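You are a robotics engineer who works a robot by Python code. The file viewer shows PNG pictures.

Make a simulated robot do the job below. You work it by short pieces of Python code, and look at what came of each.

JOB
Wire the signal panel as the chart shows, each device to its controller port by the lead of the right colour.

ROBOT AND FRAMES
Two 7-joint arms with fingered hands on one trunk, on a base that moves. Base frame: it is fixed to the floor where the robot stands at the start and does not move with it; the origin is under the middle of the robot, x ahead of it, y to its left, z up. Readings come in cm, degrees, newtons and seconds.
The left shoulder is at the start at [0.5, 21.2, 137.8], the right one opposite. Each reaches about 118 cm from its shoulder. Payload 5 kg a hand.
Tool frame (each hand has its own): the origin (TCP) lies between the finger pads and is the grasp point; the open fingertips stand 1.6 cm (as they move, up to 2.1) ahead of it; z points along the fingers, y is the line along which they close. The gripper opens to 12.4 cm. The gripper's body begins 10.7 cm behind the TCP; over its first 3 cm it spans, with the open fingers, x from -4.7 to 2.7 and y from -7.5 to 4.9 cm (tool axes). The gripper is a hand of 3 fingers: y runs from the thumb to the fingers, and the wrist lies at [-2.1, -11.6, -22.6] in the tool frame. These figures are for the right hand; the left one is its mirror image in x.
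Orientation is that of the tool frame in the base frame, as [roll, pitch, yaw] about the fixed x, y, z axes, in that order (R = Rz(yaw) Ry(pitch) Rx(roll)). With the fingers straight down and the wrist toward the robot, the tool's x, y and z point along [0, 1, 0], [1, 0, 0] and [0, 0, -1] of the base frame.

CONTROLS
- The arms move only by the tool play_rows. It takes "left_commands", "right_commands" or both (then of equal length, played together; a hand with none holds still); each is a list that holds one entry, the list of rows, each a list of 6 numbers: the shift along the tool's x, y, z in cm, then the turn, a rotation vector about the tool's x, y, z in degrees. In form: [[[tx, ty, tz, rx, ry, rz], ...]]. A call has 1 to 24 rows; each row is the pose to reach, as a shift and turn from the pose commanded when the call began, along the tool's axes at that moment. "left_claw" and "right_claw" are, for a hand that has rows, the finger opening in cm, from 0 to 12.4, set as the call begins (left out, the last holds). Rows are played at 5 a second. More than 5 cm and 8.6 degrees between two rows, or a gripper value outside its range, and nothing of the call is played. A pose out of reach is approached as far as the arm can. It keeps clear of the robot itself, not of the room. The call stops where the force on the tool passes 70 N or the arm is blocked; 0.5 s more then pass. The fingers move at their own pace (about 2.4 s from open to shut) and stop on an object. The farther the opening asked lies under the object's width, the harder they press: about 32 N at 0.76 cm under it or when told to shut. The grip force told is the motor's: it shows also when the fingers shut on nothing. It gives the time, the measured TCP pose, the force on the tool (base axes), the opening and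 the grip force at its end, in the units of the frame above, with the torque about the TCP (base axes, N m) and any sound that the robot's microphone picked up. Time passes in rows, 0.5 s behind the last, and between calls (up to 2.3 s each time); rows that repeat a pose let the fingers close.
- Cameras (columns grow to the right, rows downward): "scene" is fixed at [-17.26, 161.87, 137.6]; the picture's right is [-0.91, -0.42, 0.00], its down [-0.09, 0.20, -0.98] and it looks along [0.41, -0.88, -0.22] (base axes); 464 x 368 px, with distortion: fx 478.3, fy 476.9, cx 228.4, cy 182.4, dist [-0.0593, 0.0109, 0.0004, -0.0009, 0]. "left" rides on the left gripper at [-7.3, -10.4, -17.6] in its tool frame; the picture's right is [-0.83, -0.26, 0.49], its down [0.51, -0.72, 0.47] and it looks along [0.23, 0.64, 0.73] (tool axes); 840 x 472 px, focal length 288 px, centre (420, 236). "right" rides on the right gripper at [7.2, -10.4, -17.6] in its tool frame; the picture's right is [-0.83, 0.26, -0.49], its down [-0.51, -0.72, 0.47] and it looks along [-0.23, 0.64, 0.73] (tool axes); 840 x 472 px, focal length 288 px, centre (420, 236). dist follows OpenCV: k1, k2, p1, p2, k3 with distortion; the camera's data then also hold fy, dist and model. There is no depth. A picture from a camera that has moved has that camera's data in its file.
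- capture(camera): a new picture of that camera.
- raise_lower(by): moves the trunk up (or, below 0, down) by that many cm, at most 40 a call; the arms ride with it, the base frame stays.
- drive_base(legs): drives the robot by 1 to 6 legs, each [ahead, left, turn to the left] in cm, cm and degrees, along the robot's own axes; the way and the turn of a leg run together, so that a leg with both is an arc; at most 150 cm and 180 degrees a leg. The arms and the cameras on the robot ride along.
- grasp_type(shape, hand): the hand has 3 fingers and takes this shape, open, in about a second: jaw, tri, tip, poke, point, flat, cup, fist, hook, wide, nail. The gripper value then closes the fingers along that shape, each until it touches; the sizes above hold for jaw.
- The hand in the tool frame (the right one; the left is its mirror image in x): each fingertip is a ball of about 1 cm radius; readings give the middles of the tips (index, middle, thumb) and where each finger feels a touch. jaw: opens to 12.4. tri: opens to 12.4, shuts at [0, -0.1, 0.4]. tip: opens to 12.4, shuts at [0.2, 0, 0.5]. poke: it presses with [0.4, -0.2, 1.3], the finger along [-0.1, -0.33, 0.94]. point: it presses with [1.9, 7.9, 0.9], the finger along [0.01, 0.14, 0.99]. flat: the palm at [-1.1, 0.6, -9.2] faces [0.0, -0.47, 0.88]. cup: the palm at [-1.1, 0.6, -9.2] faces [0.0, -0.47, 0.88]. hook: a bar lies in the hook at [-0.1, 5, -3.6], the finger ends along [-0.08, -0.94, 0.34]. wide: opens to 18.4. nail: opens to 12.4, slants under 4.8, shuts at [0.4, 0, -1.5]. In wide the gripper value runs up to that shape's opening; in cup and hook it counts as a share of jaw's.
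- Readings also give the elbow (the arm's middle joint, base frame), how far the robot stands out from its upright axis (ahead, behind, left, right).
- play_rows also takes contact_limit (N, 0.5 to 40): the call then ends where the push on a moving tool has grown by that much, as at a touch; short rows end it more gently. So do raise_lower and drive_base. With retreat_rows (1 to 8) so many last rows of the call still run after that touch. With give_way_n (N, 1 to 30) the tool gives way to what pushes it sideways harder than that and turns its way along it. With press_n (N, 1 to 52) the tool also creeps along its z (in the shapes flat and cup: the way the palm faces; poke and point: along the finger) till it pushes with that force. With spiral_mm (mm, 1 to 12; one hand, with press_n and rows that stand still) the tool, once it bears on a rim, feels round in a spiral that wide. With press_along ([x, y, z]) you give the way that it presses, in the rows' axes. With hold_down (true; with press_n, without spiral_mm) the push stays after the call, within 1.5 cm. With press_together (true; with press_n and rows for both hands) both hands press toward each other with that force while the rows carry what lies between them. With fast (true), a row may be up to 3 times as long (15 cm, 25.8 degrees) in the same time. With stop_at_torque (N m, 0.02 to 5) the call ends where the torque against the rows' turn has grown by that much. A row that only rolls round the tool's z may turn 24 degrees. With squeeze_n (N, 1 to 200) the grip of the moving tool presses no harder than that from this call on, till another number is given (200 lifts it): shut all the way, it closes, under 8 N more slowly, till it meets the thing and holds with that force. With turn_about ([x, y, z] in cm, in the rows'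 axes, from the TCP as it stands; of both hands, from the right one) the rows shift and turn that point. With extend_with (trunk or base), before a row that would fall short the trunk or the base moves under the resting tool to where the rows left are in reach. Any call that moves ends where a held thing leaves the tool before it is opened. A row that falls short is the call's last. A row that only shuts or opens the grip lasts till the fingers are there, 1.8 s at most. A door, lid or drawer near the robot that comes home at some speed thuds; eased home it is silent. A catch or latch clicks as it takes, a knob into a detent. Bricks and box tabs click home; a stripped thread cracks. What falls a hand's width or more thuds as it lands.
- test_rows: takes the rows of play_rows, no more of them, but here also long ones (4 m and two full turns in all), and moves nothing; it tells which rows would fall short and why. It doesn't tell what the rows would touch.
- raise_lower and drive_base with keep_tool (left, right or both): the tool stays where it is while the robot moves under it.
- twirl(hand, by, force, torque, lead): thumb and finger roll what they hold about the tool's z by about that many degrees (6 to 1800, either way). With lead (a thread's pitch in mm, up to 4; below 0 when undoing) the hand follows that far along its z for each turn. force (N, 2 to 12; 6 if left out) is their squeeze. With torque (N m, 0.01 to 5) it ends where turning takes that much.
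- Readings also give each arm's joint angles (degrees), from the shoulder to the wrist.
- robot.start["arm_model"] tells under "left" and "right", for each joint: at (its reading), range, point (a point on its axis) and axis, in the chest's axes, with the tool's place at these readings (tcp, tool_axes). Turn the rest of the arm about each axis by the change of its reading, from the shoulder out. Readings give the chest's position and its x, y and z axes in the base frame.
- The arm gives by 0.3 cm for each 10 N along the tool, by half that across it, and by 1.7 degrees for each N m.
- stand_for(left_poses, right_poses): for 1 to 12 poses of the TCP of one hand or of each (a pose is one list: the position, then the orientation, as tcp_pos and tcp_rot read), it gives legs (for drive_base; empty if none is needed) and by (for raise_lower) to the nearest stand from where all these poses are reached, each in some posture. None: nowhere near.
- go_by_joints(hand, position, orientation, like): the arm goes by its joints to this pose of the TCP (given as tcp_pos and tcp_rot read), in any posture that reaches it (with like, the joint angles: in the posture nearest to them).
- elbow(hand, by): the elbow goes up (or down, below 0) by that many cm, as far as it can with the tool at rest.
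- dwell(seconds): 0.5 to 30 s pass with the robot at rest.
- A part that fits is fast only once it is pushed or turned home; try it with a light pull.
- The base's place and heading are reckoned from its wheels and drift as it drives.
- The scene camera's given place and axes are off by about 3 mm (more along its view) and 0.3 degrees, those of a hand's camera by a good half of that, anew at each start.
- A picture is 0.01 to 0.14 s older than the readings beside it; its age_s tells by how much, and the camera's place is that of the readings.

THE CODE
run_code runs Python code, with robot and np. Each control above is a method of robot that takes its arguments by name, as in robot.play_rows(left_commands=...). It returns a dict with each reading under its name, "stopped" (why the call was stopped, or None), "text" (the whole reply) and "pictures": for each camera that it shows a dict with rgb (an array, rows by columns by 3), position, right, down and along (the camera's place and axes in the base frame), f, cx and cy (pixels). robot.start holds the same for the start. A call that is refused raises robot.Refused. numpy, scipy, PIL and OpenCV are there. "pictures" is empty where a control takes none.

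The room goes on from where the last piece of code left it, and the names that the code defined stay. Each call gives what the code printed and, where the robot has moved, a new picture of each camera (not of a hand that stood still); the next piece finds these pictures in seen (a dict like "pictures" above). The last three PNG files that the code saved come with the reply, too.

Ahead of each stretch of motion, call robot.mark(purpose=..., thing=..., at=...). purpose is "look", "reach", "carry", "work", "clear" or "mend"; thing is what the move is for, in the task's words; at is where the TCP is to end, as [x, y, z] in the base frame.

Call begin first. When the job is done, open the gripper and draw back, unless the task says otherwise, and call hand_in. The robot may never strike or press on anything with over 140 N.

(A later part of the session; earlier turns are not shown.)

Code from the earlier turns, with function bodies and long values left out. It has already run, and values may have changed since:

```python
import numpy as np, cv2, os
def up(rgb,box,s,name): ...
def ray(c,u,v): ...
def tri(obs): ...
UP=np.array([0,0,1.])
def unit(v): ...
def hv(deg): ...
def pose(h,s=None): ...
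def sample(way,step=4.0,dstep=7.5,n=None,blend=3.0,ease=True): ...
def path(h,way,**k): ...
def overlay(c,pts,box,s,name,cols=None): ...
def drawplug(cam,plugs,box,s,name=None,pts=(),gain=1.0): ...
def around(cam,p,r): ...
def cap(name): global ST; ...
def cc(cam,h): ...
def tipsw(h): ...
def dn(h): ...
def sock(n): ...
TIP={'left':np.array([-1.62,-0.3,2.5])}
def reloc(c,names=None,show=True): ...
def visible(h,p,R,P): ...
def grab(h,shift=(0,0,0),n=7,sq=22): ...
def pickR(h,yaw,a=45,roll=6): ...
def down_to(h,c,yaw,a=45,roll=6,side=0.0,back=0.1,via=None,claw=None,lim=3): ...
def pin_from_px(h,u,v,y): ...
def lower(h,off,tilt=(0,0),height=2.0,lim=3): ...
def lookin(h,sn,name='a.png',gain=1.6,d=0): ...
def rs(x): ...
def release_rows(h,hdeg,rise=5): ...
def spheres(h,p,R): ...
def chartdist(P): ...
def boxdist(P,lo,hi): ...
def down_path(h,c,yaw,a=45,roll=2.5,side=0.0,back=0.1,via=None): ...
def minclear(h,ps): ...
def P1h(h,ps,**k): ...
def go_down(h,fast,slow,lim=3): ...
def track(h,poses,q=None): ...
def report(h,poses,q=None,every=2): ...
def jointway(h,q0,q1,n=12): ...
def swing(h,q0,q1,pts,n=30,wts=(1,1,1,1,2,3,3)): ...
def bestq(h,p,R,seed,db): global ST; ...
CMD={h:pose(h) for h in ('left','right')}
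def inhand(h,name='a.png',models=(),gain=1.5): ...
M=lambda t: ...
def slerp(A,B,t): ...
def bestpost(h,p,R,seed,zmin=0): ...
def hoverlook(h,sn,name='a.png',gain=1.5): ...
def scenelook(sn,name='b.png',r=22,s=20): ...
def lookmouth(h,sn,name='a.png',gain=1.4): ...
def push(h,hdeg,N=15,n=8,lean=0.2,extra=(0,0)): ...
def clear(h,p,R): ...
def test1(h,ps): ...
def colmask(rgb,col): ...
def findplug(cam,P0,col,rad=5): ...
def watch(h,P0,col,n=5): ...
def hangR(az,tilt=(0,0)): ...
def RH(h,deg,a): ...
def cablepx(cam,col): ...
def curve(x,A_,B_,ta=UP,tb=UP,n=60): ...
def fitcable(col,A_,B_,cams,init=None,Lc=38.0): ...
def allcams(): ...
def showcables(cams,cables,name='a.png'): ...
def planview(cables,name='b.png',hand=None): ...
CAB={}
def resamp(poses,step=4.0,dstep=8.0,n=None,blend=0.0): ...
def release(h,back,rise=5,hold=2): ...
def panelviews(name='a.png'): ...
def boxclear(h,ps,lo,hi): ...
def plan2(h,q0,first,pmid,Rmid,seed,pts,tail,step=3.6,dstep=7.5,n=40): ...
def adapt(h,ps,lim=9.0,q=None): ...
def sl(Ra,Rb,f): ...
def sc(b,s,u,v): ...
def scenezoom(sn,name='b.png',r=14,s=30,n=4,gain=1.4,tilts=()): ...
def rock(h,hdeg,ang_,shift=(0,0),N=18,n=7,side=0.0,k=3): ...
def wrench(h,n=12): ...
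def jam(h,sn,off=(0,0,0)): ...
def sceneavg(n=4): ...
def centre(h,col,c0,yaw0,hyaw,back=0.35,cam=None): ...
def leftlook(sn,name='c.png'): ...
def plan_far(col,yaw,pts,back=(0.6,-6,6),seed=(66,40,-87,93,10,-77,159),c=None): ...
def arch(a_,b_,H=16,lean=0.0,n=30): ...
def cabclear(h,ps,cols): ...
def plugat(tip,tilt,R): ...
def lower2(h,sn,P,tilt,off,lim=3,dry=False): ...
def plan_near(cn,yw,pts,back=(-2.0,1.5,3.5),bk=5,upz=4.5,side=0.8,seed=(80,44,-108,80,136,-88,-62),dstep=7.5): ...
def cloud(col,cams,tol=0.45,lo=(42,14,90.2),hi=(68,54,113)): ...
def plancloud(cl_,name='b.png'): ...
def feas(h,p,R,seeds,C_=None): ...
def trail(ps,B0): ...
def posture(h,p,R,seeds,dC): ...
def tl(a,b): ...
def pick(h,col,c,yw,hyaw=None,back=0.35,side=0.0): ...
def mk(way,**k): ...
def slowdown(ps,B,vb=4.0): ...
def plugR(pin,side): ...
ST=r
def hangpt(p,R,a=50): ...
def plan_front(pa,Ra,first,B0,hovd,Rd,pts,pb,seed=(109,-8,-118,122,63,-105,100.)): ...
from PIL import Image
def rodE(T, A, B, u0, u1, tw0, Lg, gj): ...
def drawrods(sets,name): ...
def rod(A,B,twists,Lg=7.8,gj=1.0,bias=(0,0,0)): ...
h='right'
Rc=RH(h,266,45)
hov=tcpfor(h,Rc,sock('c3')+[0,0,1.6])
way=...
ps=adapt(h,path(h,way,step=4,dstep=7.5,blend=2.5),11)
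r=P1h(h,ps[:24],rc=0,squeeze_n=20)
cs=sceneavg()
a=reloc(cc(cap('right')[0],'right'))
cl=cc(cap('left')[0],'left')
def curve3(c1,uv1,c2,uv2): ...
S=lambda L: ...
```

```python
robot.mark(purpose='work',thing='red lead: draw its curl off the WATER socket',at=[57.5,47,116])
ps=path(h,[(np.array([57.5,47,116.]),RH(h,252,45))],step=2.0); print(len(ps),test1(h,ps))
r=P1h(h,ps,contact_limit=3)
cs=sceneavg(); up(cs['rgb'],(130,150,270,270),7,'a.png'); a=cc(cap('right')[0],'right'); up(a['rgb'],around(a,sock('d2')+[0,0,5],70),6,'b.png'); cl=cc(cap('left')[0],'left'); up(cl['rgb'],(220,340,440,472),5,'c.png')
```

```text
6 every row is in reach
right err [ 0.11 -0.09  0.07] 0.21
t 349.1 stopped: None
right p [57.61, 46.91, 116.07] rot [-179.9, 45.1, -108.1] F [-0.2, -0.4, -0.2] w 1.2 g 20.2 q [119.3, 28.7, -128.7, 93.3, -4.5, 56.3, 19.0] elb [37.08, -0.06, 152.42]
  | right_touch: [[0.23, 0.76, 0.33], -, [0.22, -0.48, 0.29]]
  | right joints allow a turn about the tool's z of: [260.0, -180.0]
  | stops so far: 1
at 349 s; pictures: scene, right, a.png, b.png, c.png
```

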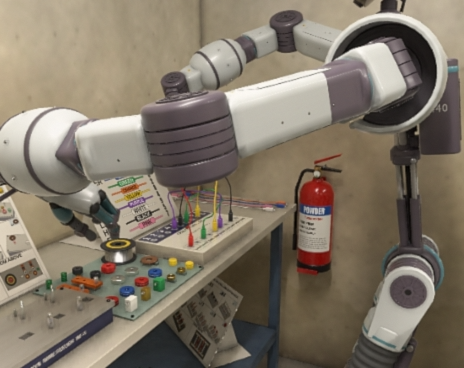

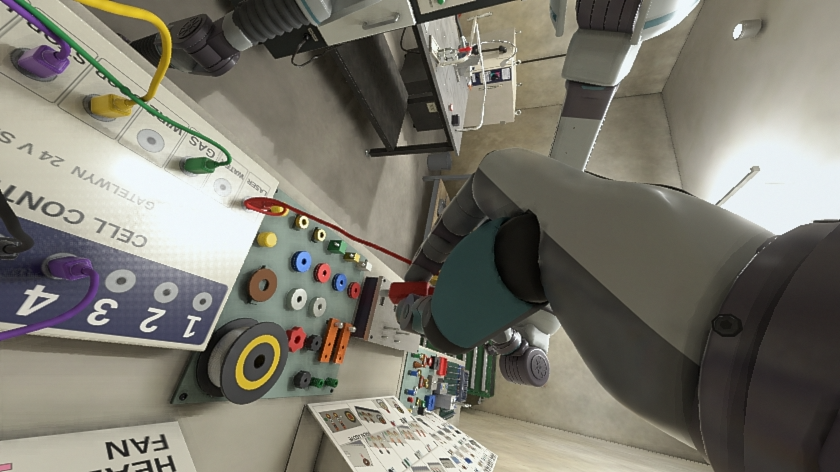

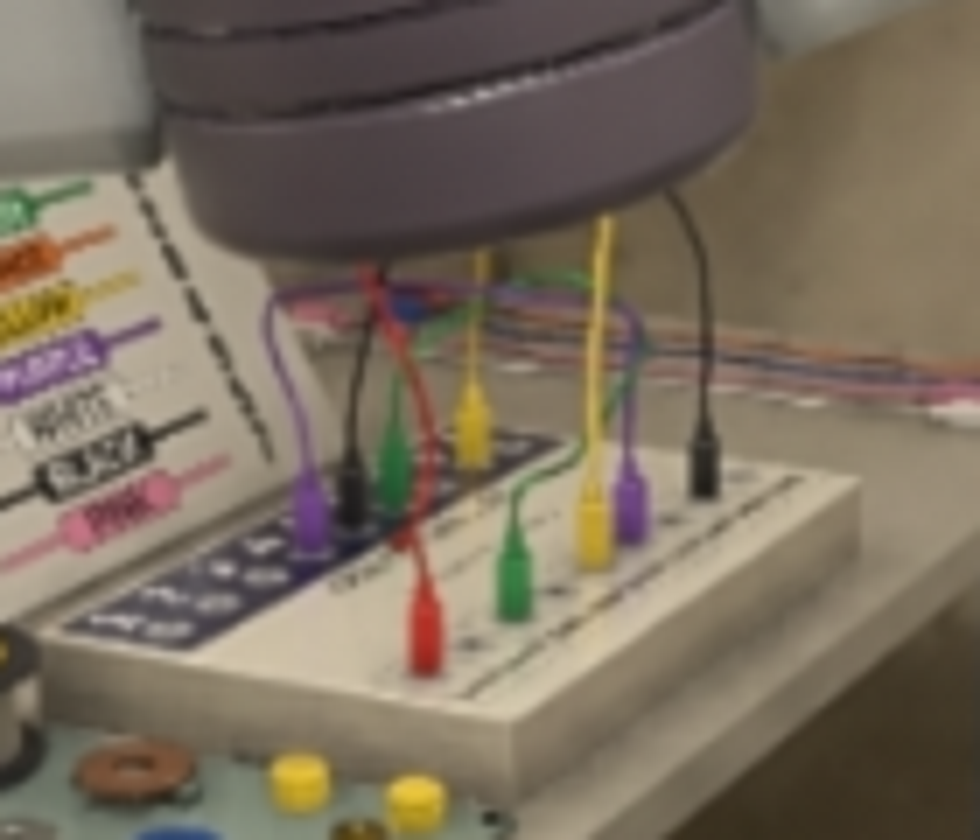

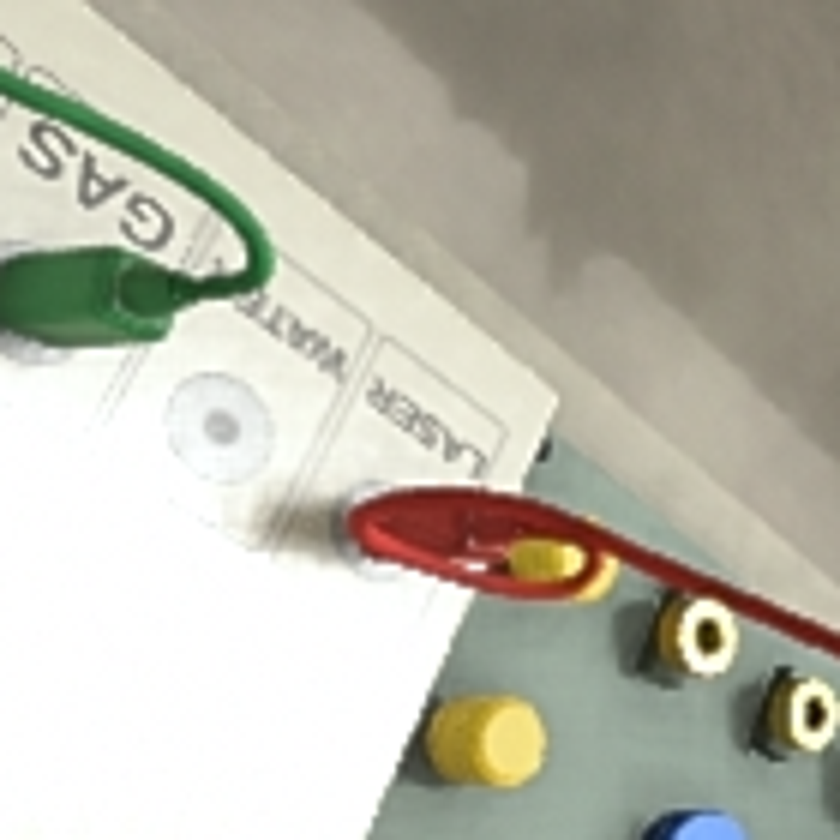

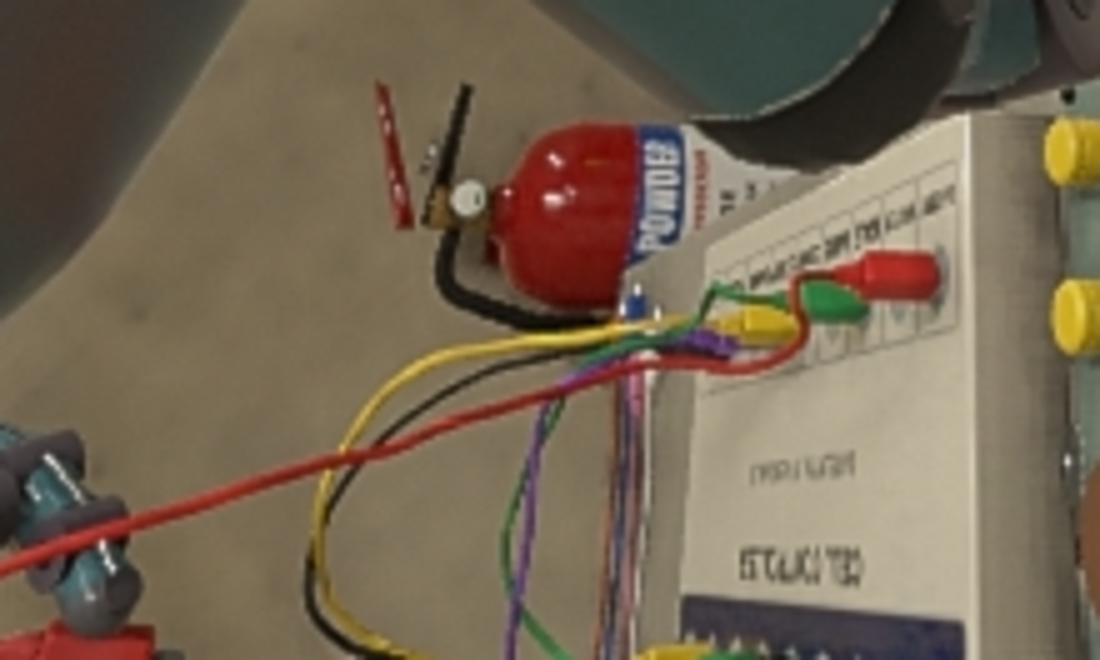

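```python
robot.mark(purpose='carry',thing='red lead plug to controller port 3',at=[float(x) for x in hov-[0,0,2.6]])
ps=path(h,[(hov+[0,1.2,10],Rc),(hov+[0,0.3,3],Rc),(hov,Rc)],step=3.5,blend=2.0); print(len(ps),test1(h,ps))
r=P1h(h,ps)
cam,c=hoverlook(h,'c3'); cs,b=scenezoom('c3'); cl=cc(cap('left')[0],'left'); up(cl['rgb'],(260,340,440,472),5,'c.png')
```

```text
8 every row is in reach
right err [-0.23 -0.08 -0.04] 0.14
t 351.2 stopped: None
right p [59.93, 42.4, 94.74] rot [180.0, 44.9, -93.9] F [-0.2, 0.9, 0.3] w 1.2 g 20.2 q [95.9, 24.2, -123.7, 71.7, -18.5, 71.5, 4.1] elb [41.37, 3.35, 135.31]
  | right_touch: [[0.37, 0.79, 0.38], -, [0.1, -0.48, 0.35]]
  | right joints allow a turn about the tool's z of: [140.0, -160.0]
  | stops so far: 1
reloc [('c1', [0.06, -0.09]), ('c7', [0.06, -0.15]), ('d4', [0.05, -0.14])] [-0.07  0.16 -0.03 -0.01  0.03  0.01] 0.04908507938353069
at 351 s; pictures: scene, right, a.png, b.png, c.png
```

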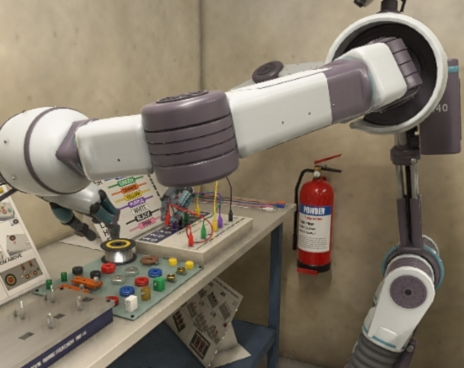

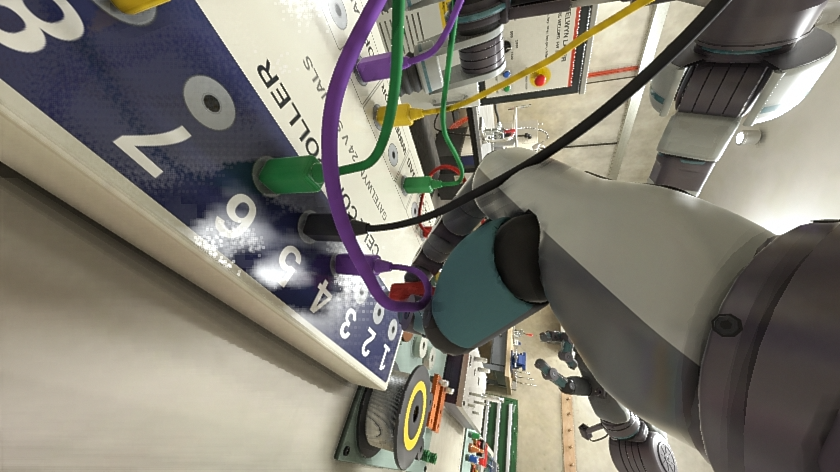

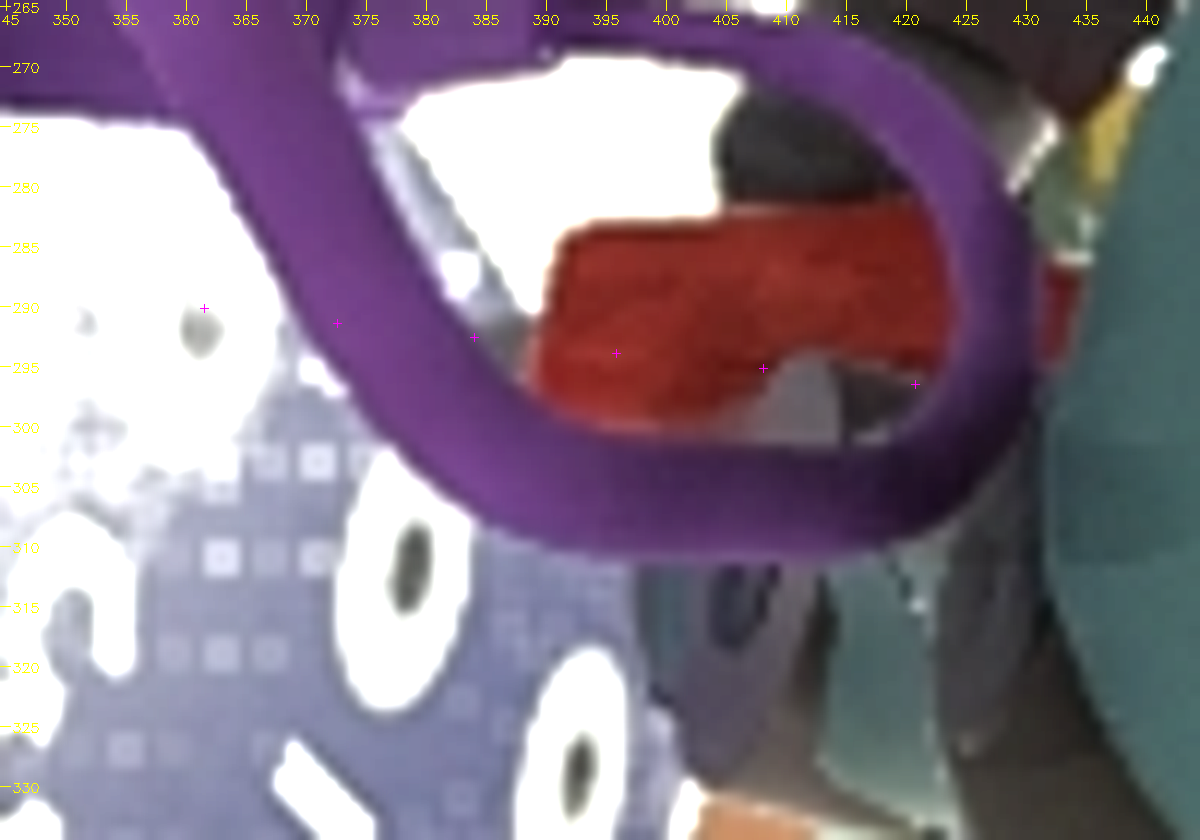

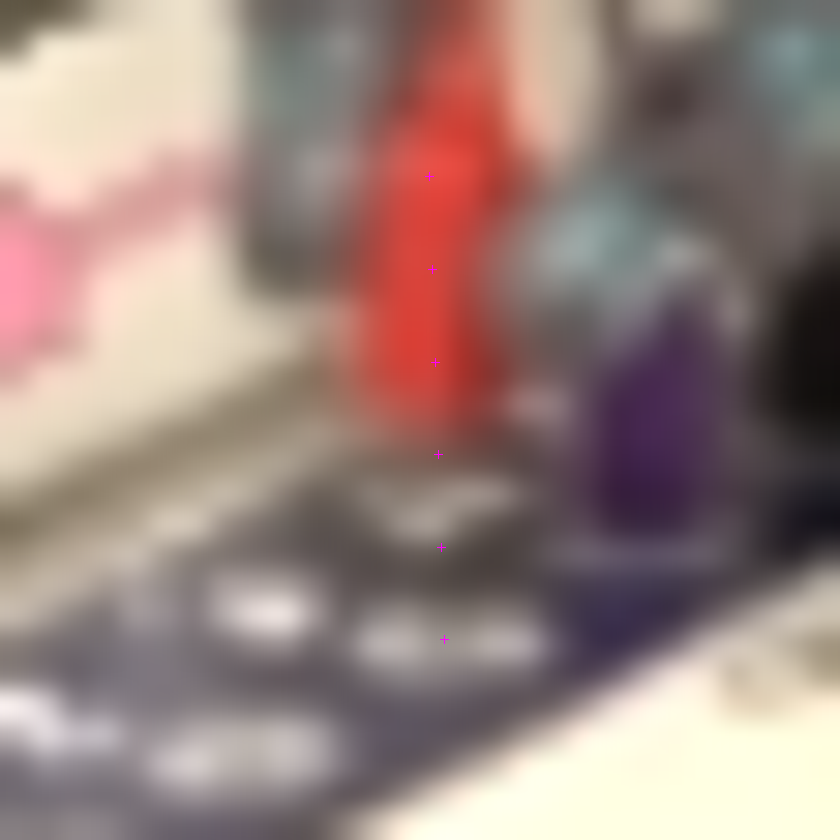

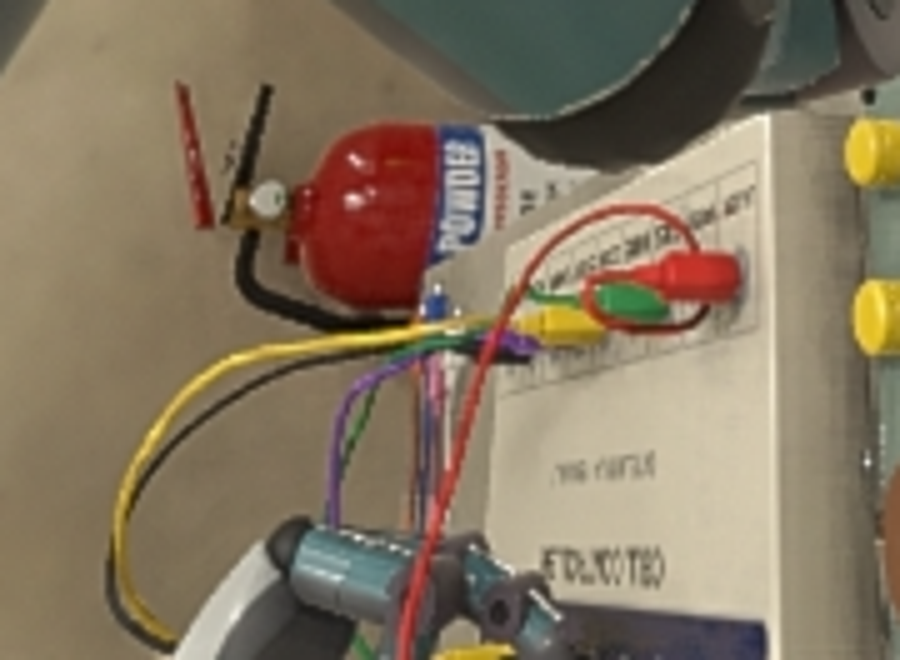

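```python
cs=sceneavg(6); overlay(cs,[sock('d2'),sock('d2')+[0,0,2],sock('d2')+[0,0,4]],(165,190,225,255),14,'a.png')
cl=reloc(cc(cap('left')[0],'left')); overlay(cl,[sock('d2'),sock('d2')+[0,0,2],sock('d2')+[0,0,4]],(335,370,425,472),9,'b.png')
a=reloc(cc(cap('right')[0],'right')); overlay(a,[sock('d2'),sock('d2')+[0,0,2],sock('d2')+[0,0,4]],(390,150,490,250),9,'c.png')
```

```text
no sockets
reloc [('c1', [0.06, -0.09]), ('c7', [0.06, -0.15]), ('d4', [0.05, -0.14])] [-0.07  0.16 -0.03 -0.01  0.03  0.01] 0.04824319368987063
at 351 s; pictures: a.png, b.png, c.png
```

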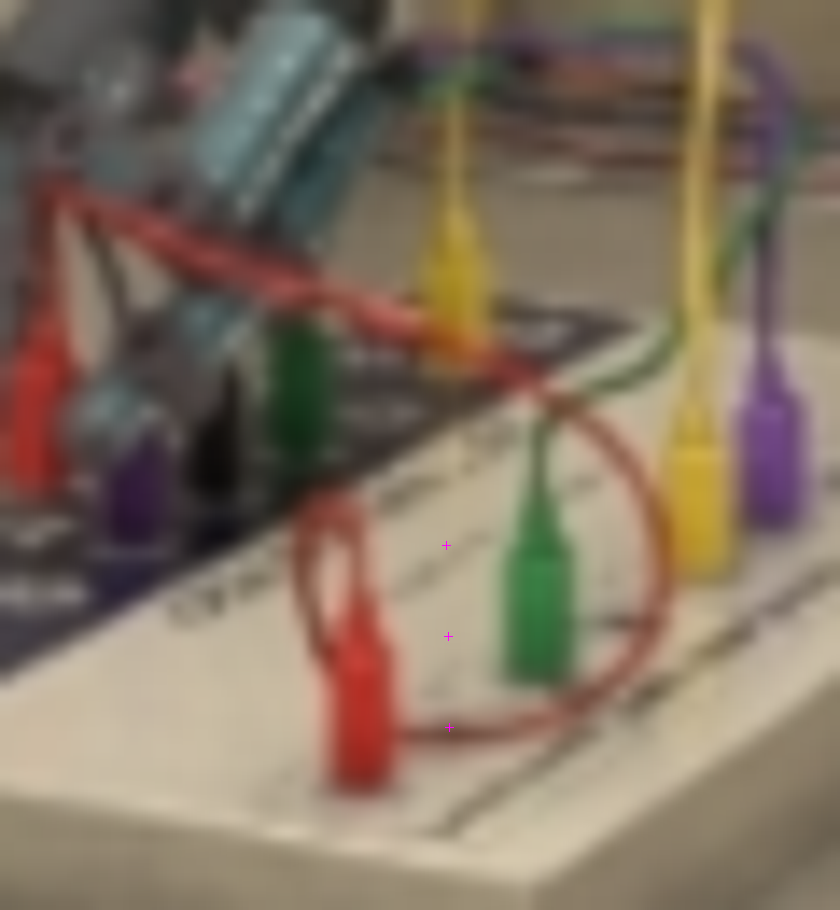

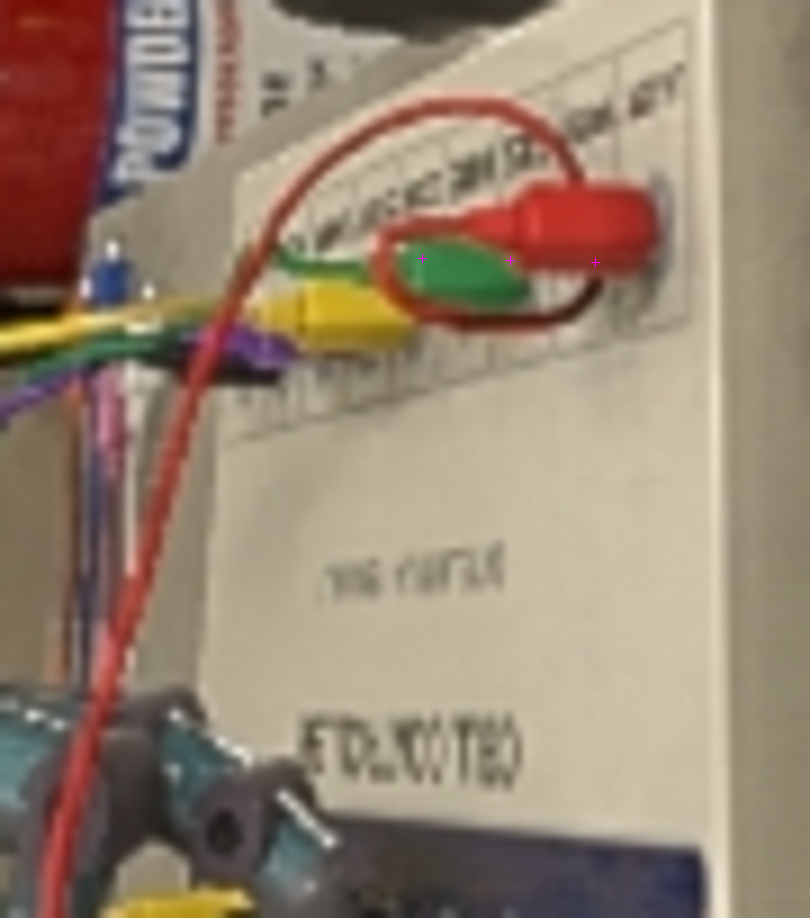

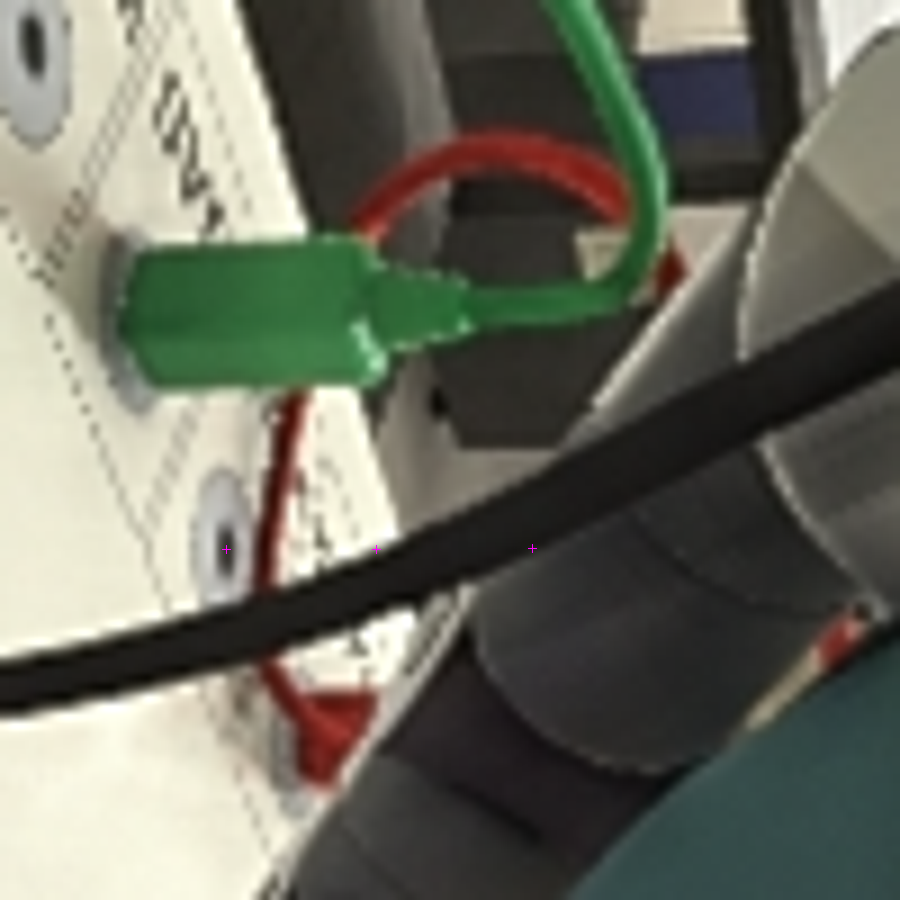

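```python
dirn=np.sin(np.radians(36))*hv(52)+np.cos(np.radians(36))*UP; T1=sock('d1')+[0,0,3.9]
tg=lambda L:T1+L*dirn-[0,0,2.1]
Rp=RH(h,252,45); p,R=CMD[h]
ps=path(h,[(p+[0,1.5,7],R),(tg(26.5),Rp)],step=4,blend=3); ps2=sample([(tg(26.5),Rp),(tg(30.5),Rp)],step=1.0,ease=False)
tr=report(h,ps+ps2,every=3); print(test1(h,ps+ps2),tg(30.5))
robot.mark(purpose='mend',thing='red cable looped round the WATER socket',at=[float(x) for x in tg(30.5)])
r=P1h(h,ps,quiet=True); assert not r['stopped']
r=P1h(h,ps2,contact_limit=2)
cs=sceneavg(); up(cs['rgb'],(130,150,270,270),7,'a.png'); cl=cc(cap('left')[0],'left'); up(cl['rgb'],(200,340,440,472),5,'c.png')
```

```text
0 ok [60. 43. 97.] [  97.   24. -123.   72.  -18.   72.    5.] dq 1 E [ 41.   3. 136.] W [ 71.  28. 114.]
3 ok [ 59.  49. 105.] [ 104.   23. -122.   80.  -15.   66.   14.] dq 4 E [ 41.   4. 141.] W [ 69.  33. 122.]
6 ok [ 58.  58. 110.] [ 108.   19. -120.   85.  -12.   55.   24.] dq 4 E [ 42.   8. 145.] W [ 66.  41. 128.]
9 ok [ 58.  63. 114.] [ 110.   15. -118.   85.  -10.   50.   29.] dq 1 E [ 42.  11. 147.] W [ 64.  46. 131.]
12 ok [ 58.  64. 116.] [ 111.   14. -118.   83.   -9.   51.   30.] dq 1 E [ 42.  12. 148.] W [ 65.  47. 133.]
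13 ok [ 59.  64. 116.] [ 112.   14. -117.   82.   -9.   52.   30.] dq 1 E [ 42.  12. 149.] W [ 65.  47. 134.]
{'chart': (8.7, 23, 0), 'wall': (16.8, 22, 0), 'panel': (4.8, 6, 0), 'table': (8.8, 6, 0)}
every row is in reach [ 58.75  64.48 116.47]
right err [-0.09 -0.07  0.1 ] 0.15
t 355.9 stopped: None
right p [58.66, 64.41, 116.57] rot [-179.8, 45.0, -107.8] F [-0.6, -0.5, -0.8] w 1.19 g 20.4 q [112.2, 13.7, -117.8, 82.6, -8.9, 51.9, 30.0] elb [42.3, 11.97, 148.87]
  | right_touch: [[0.35, 0.82, 0.42], -, [0.0, -0.5, 0.29]]
  | right joints allow a turn about the tool's z of: [260.0, -190.0]
  | stops so far: 1
at 356 s; pictures: scene, right, a.png, c.png
```

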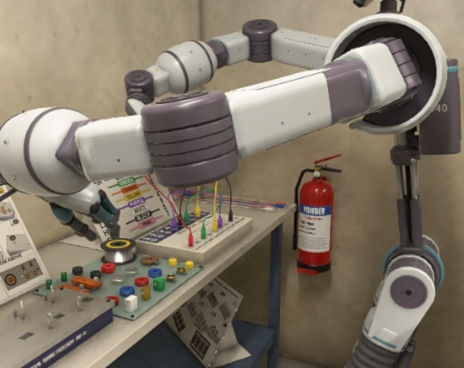

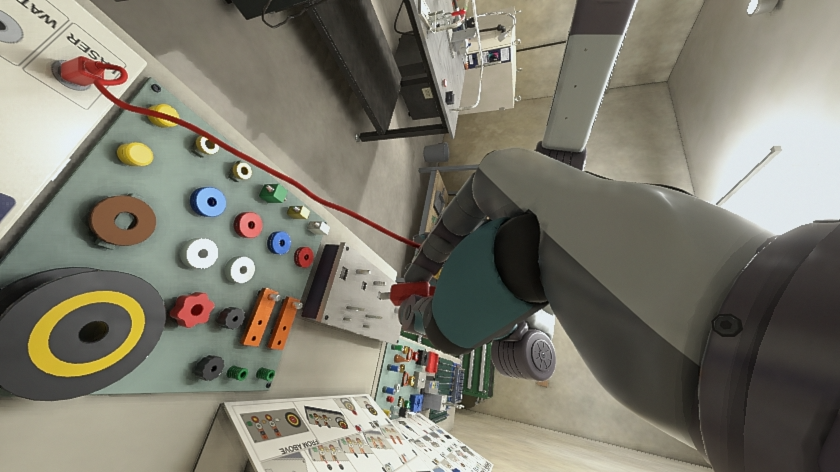

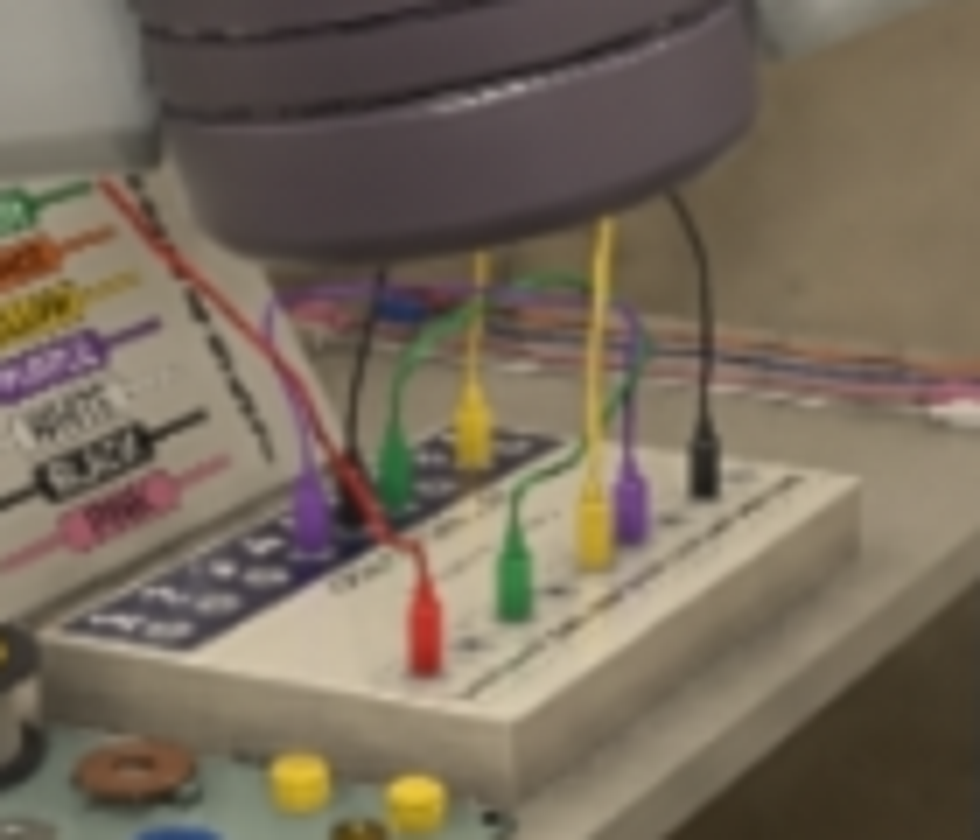

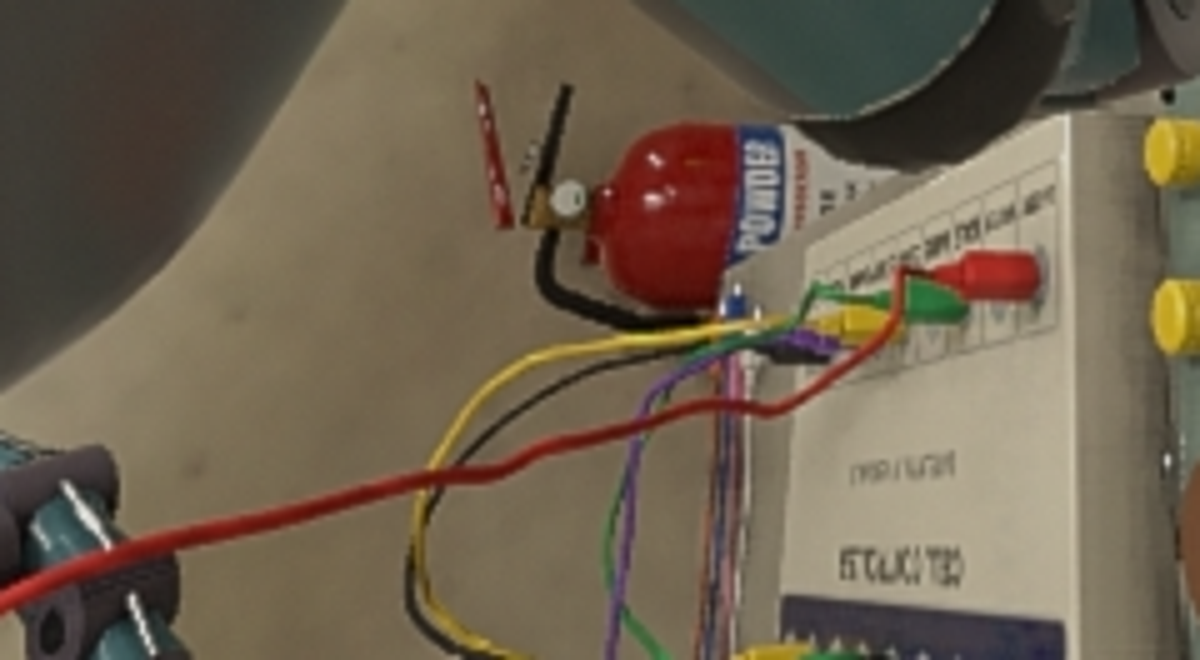

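```python
robot.mark(purpose='carry',thing='red lead plug to controller port 3',at=[float(x) for x in hov-[0,0,2.6]])
ps=path(h,[(np.array([62,60,104.]),RH(h,260,45)),(hov+[0.8,8,4],Rc),(hov+[0.1,2.5,1.2],Rc),(hov+[0.15,0.05,0],Rc)],step=3.6,blend=2.5); print(len(ps),test1(h,ps),minclear(h,ps))
print(boxclear(h,ps,(54,54,86),(68,68,94)))
r=P1h(h,ps)
cam,c=hoverlook(h,'c3'); cs=sceneavg(); up(cs['rgb'],(150,190,225,255),12,'b.png'); cl=cc(cap('left')[0],'left'); up(cl['rgb'],(300,360,440,472),7,'c.png')
```

```text
11 every row is in reach {'chart': (7.8, 23, 10), 'wall': (16.1, 22, 6), 'panel': (3.0, 6, 10), 'table': (7.0, 6, 10)}
[19.2, 16.2, 13.1, 10.1, 7.6, 5.9, 4.4, 4.2, 5.9, 8.4, 9.9]
right err [ 0.13 -0.01  0.12] 0.28
t 358.5 stopped: None
right p [60.44, 42.52, 94.9] rot [-180.0, 45.2, -94.2] F [0.4, 0.4, -0.1] w 1.19 g 19.7 q [95.6, 24.1, -123.3, 71.1, -18.4, 71.6, 4.0] elb [41.24, 3.62, 134.95]
  | right_touch: [[0.33, 0.8, 0.41], -, [0.04, -0.46, 0.24]]
  | right joints allow a turn about the tool's z of: [140.0, -160.0]
  | stops so far: 1
reloc [('c1', [0.2, -0.24]), ('c2', [0.24, -0.24]), ('c7', [0.17, -0.26])] [-0.19  0.27 -0.03  0.04  0.02  0.08] 0.3351274359338845
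at 359 s; pictures: scene, right, a.png, b.png, c.png
```

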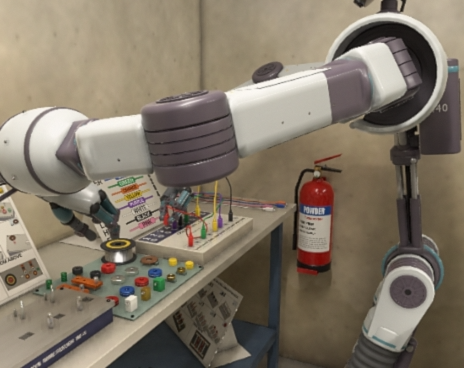

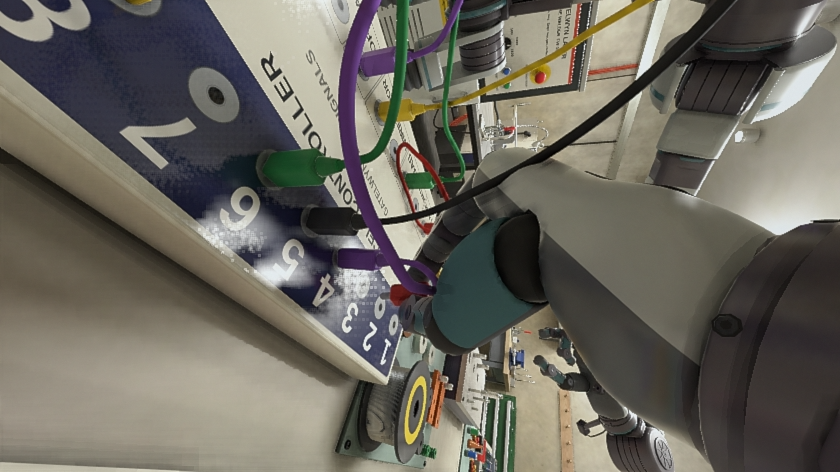

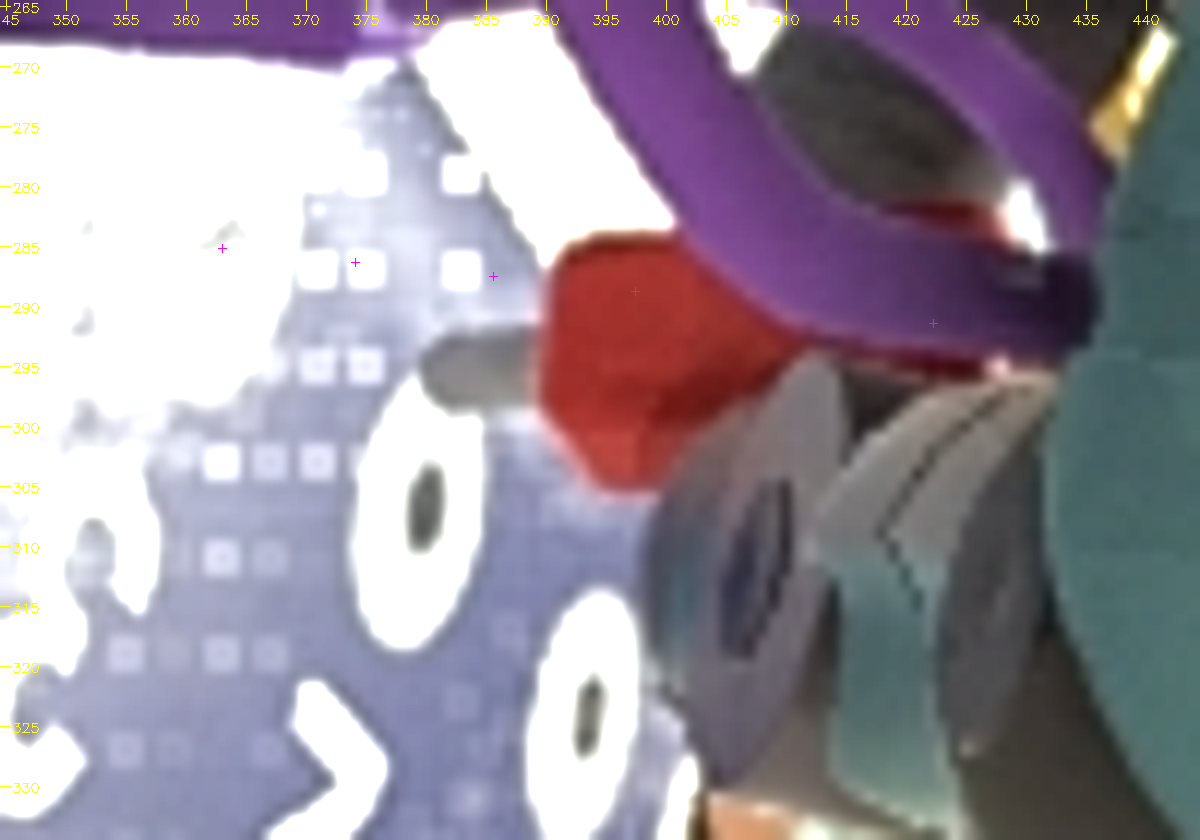

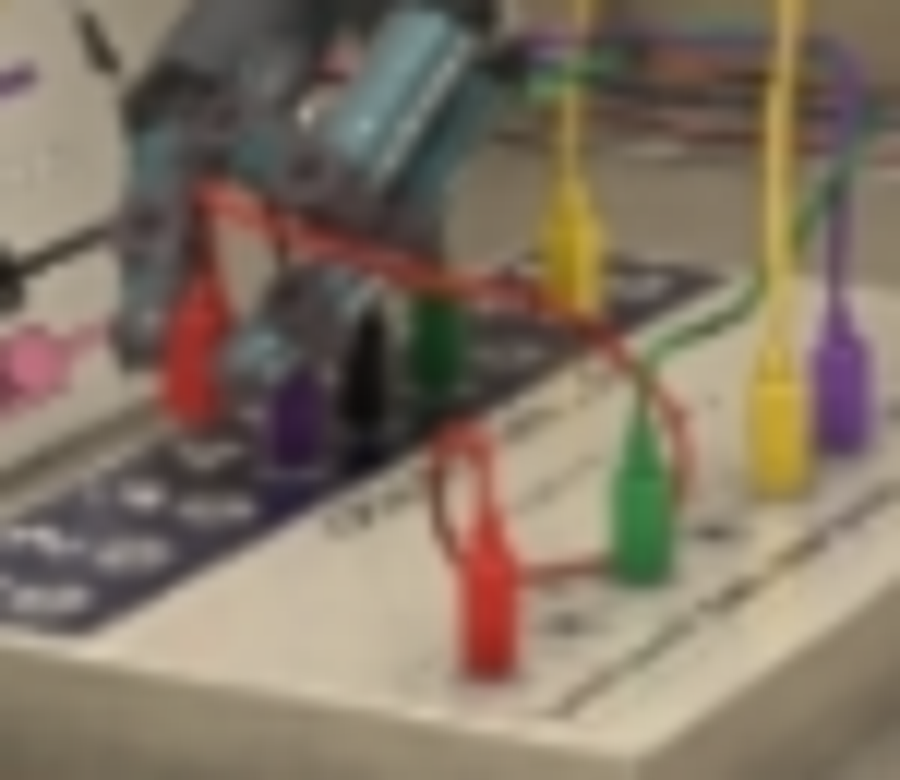

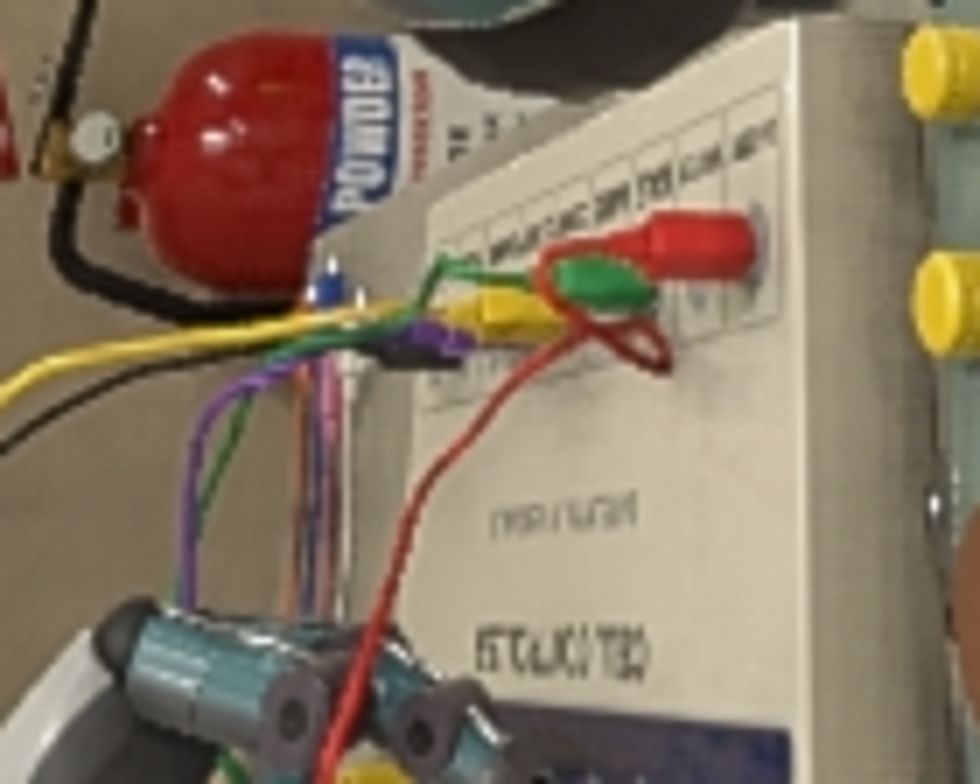

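```python
c=reloc(cc(cap(h)[0],h),names=['c1','c2','c7']); c0=cc(cap(h)[0],h); off=c['position']-c0['position']; p,R=pose(h)
tipm=p+R@TIP[h]+off; print('model tip - sock',tipm-sock('c3'),'off',off)
cs,b=scenezoom('c3',name=None,n=6,gain=1.2)
# the pin's tip on the hand camera's ray, nearest to the model
o,d=ray(c,379.6,295.6); Pt=o+d*((tipm-o)@d); print(Pt-sock('c3'),d)
mods=[plugat(Pt,(-7,0),R)]
drawplug(c,mods,(355,270,440,320),12,'a.png',pts=[sock('c3')],gain=1.0); drawplug(cs,mods,b,30,'b.png',pts=[sock('c3'),sock('c4')])
```

```text
reloc [('c1', [0.2, -0.24]), ('c2', [0.24, -0.24]), ('c7', [0.17, -0.26])] [-0.19  0.27 -0.03  0.04  0.02  0.08] 0.3308672614555804
model tip - sock [0.1  0.33 1.69] off [-0.19  0.27 -0.03]
[0.52 0.42 1.5 ] [-0.38  0.8  -0.46]
at 359 s; pictures: a.png, b.png
```

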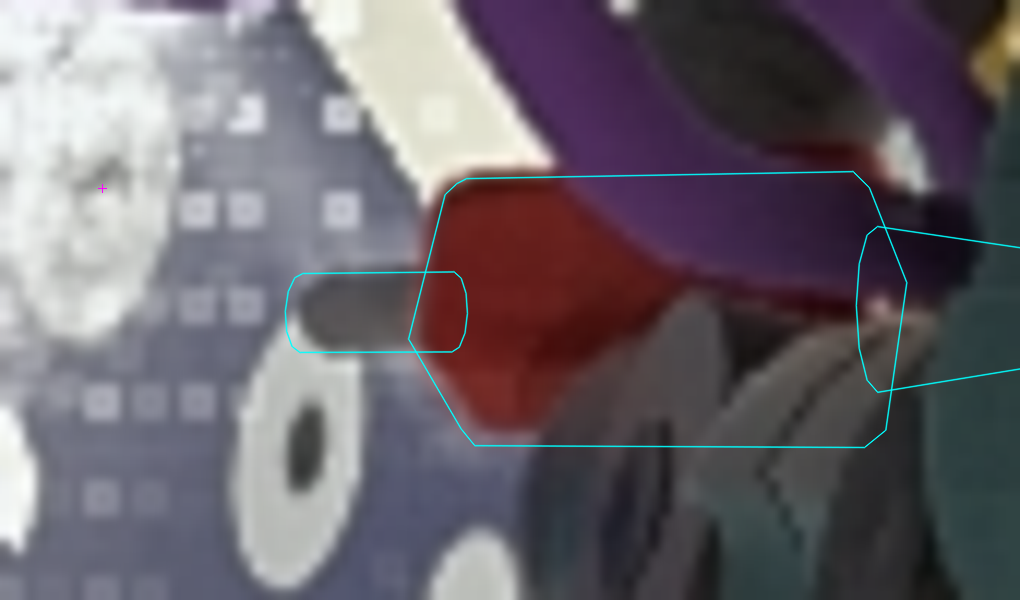

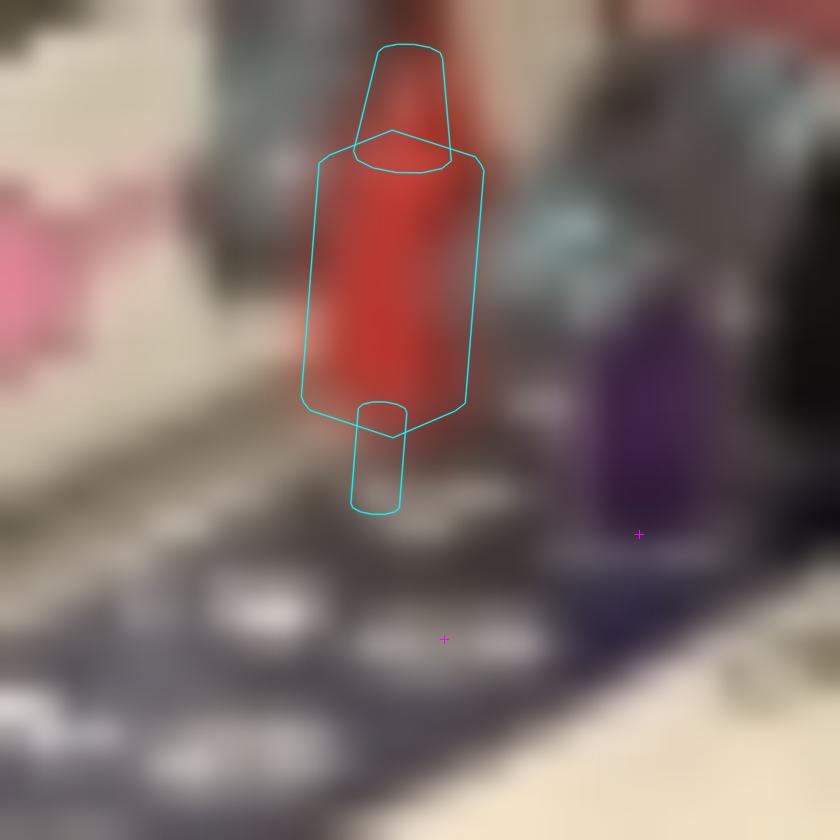

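```python
t=np.array(tipsw(h)); m=(t[0]+t[2])/2+off; print('mid',m-sock('c3'),ST['right_fingertips'],ST['right_touch'])
o,d=ray(c,380.2,295.3); ims=[];ims2=[]
for tl_ in ((-10,0),(-8,-4),(-6,-8)):
    ax=unit(np.array([np.tan(np.radians(tl_[0])),np.tan(np.radians(tl_[1])),1.]))
    x=np.linalg.lstsq(np.column_stack([d,ax]),m-o,rcond=None)[0]; Pt=o+d*x[0]; print(tl_,Pt-sock('c3'),'len',x[1],'miss',Pt+ax*x[1]-m)
    mods=[plugat(Pt,tl_,R)]; ims.append(drawplug(c,mods,(372,275,440,310),12,None,gain=1.3)); ims2.append(drawplug(cs,mods,(b[0]+7,b[1],b[2]-7,b[3]-4),28,None))
Image.fromarray(np.vstack(ims)).save('a.png'); Image.fromarray(np.hstack(ims2)).save('b.png')
```

```text
mid [0.05 0.24 4.46] [[0.43, 1.37, 0.55], [-1.23, -0.31, -7.08], [-0.1, -1.31, 0.27]] [[0.33, 0.8, 0.41], None, [0.04, -0.46, 0.24]]
(-10, 0) [0.57 0.25 1.64] len 2.8713249764051367 miss [0.02 0.01 0.  ]
(-8, -4) [0.47 0.45 1.53] len 2.9759587863775514 miss [0.01 0.01 0.  ]
(-6, -8) [0.37 0.67 1.4 ] len 3.1085352949534615 miss [0. 0. 0.]
at 359 s; pictures: a.png, b.png
```

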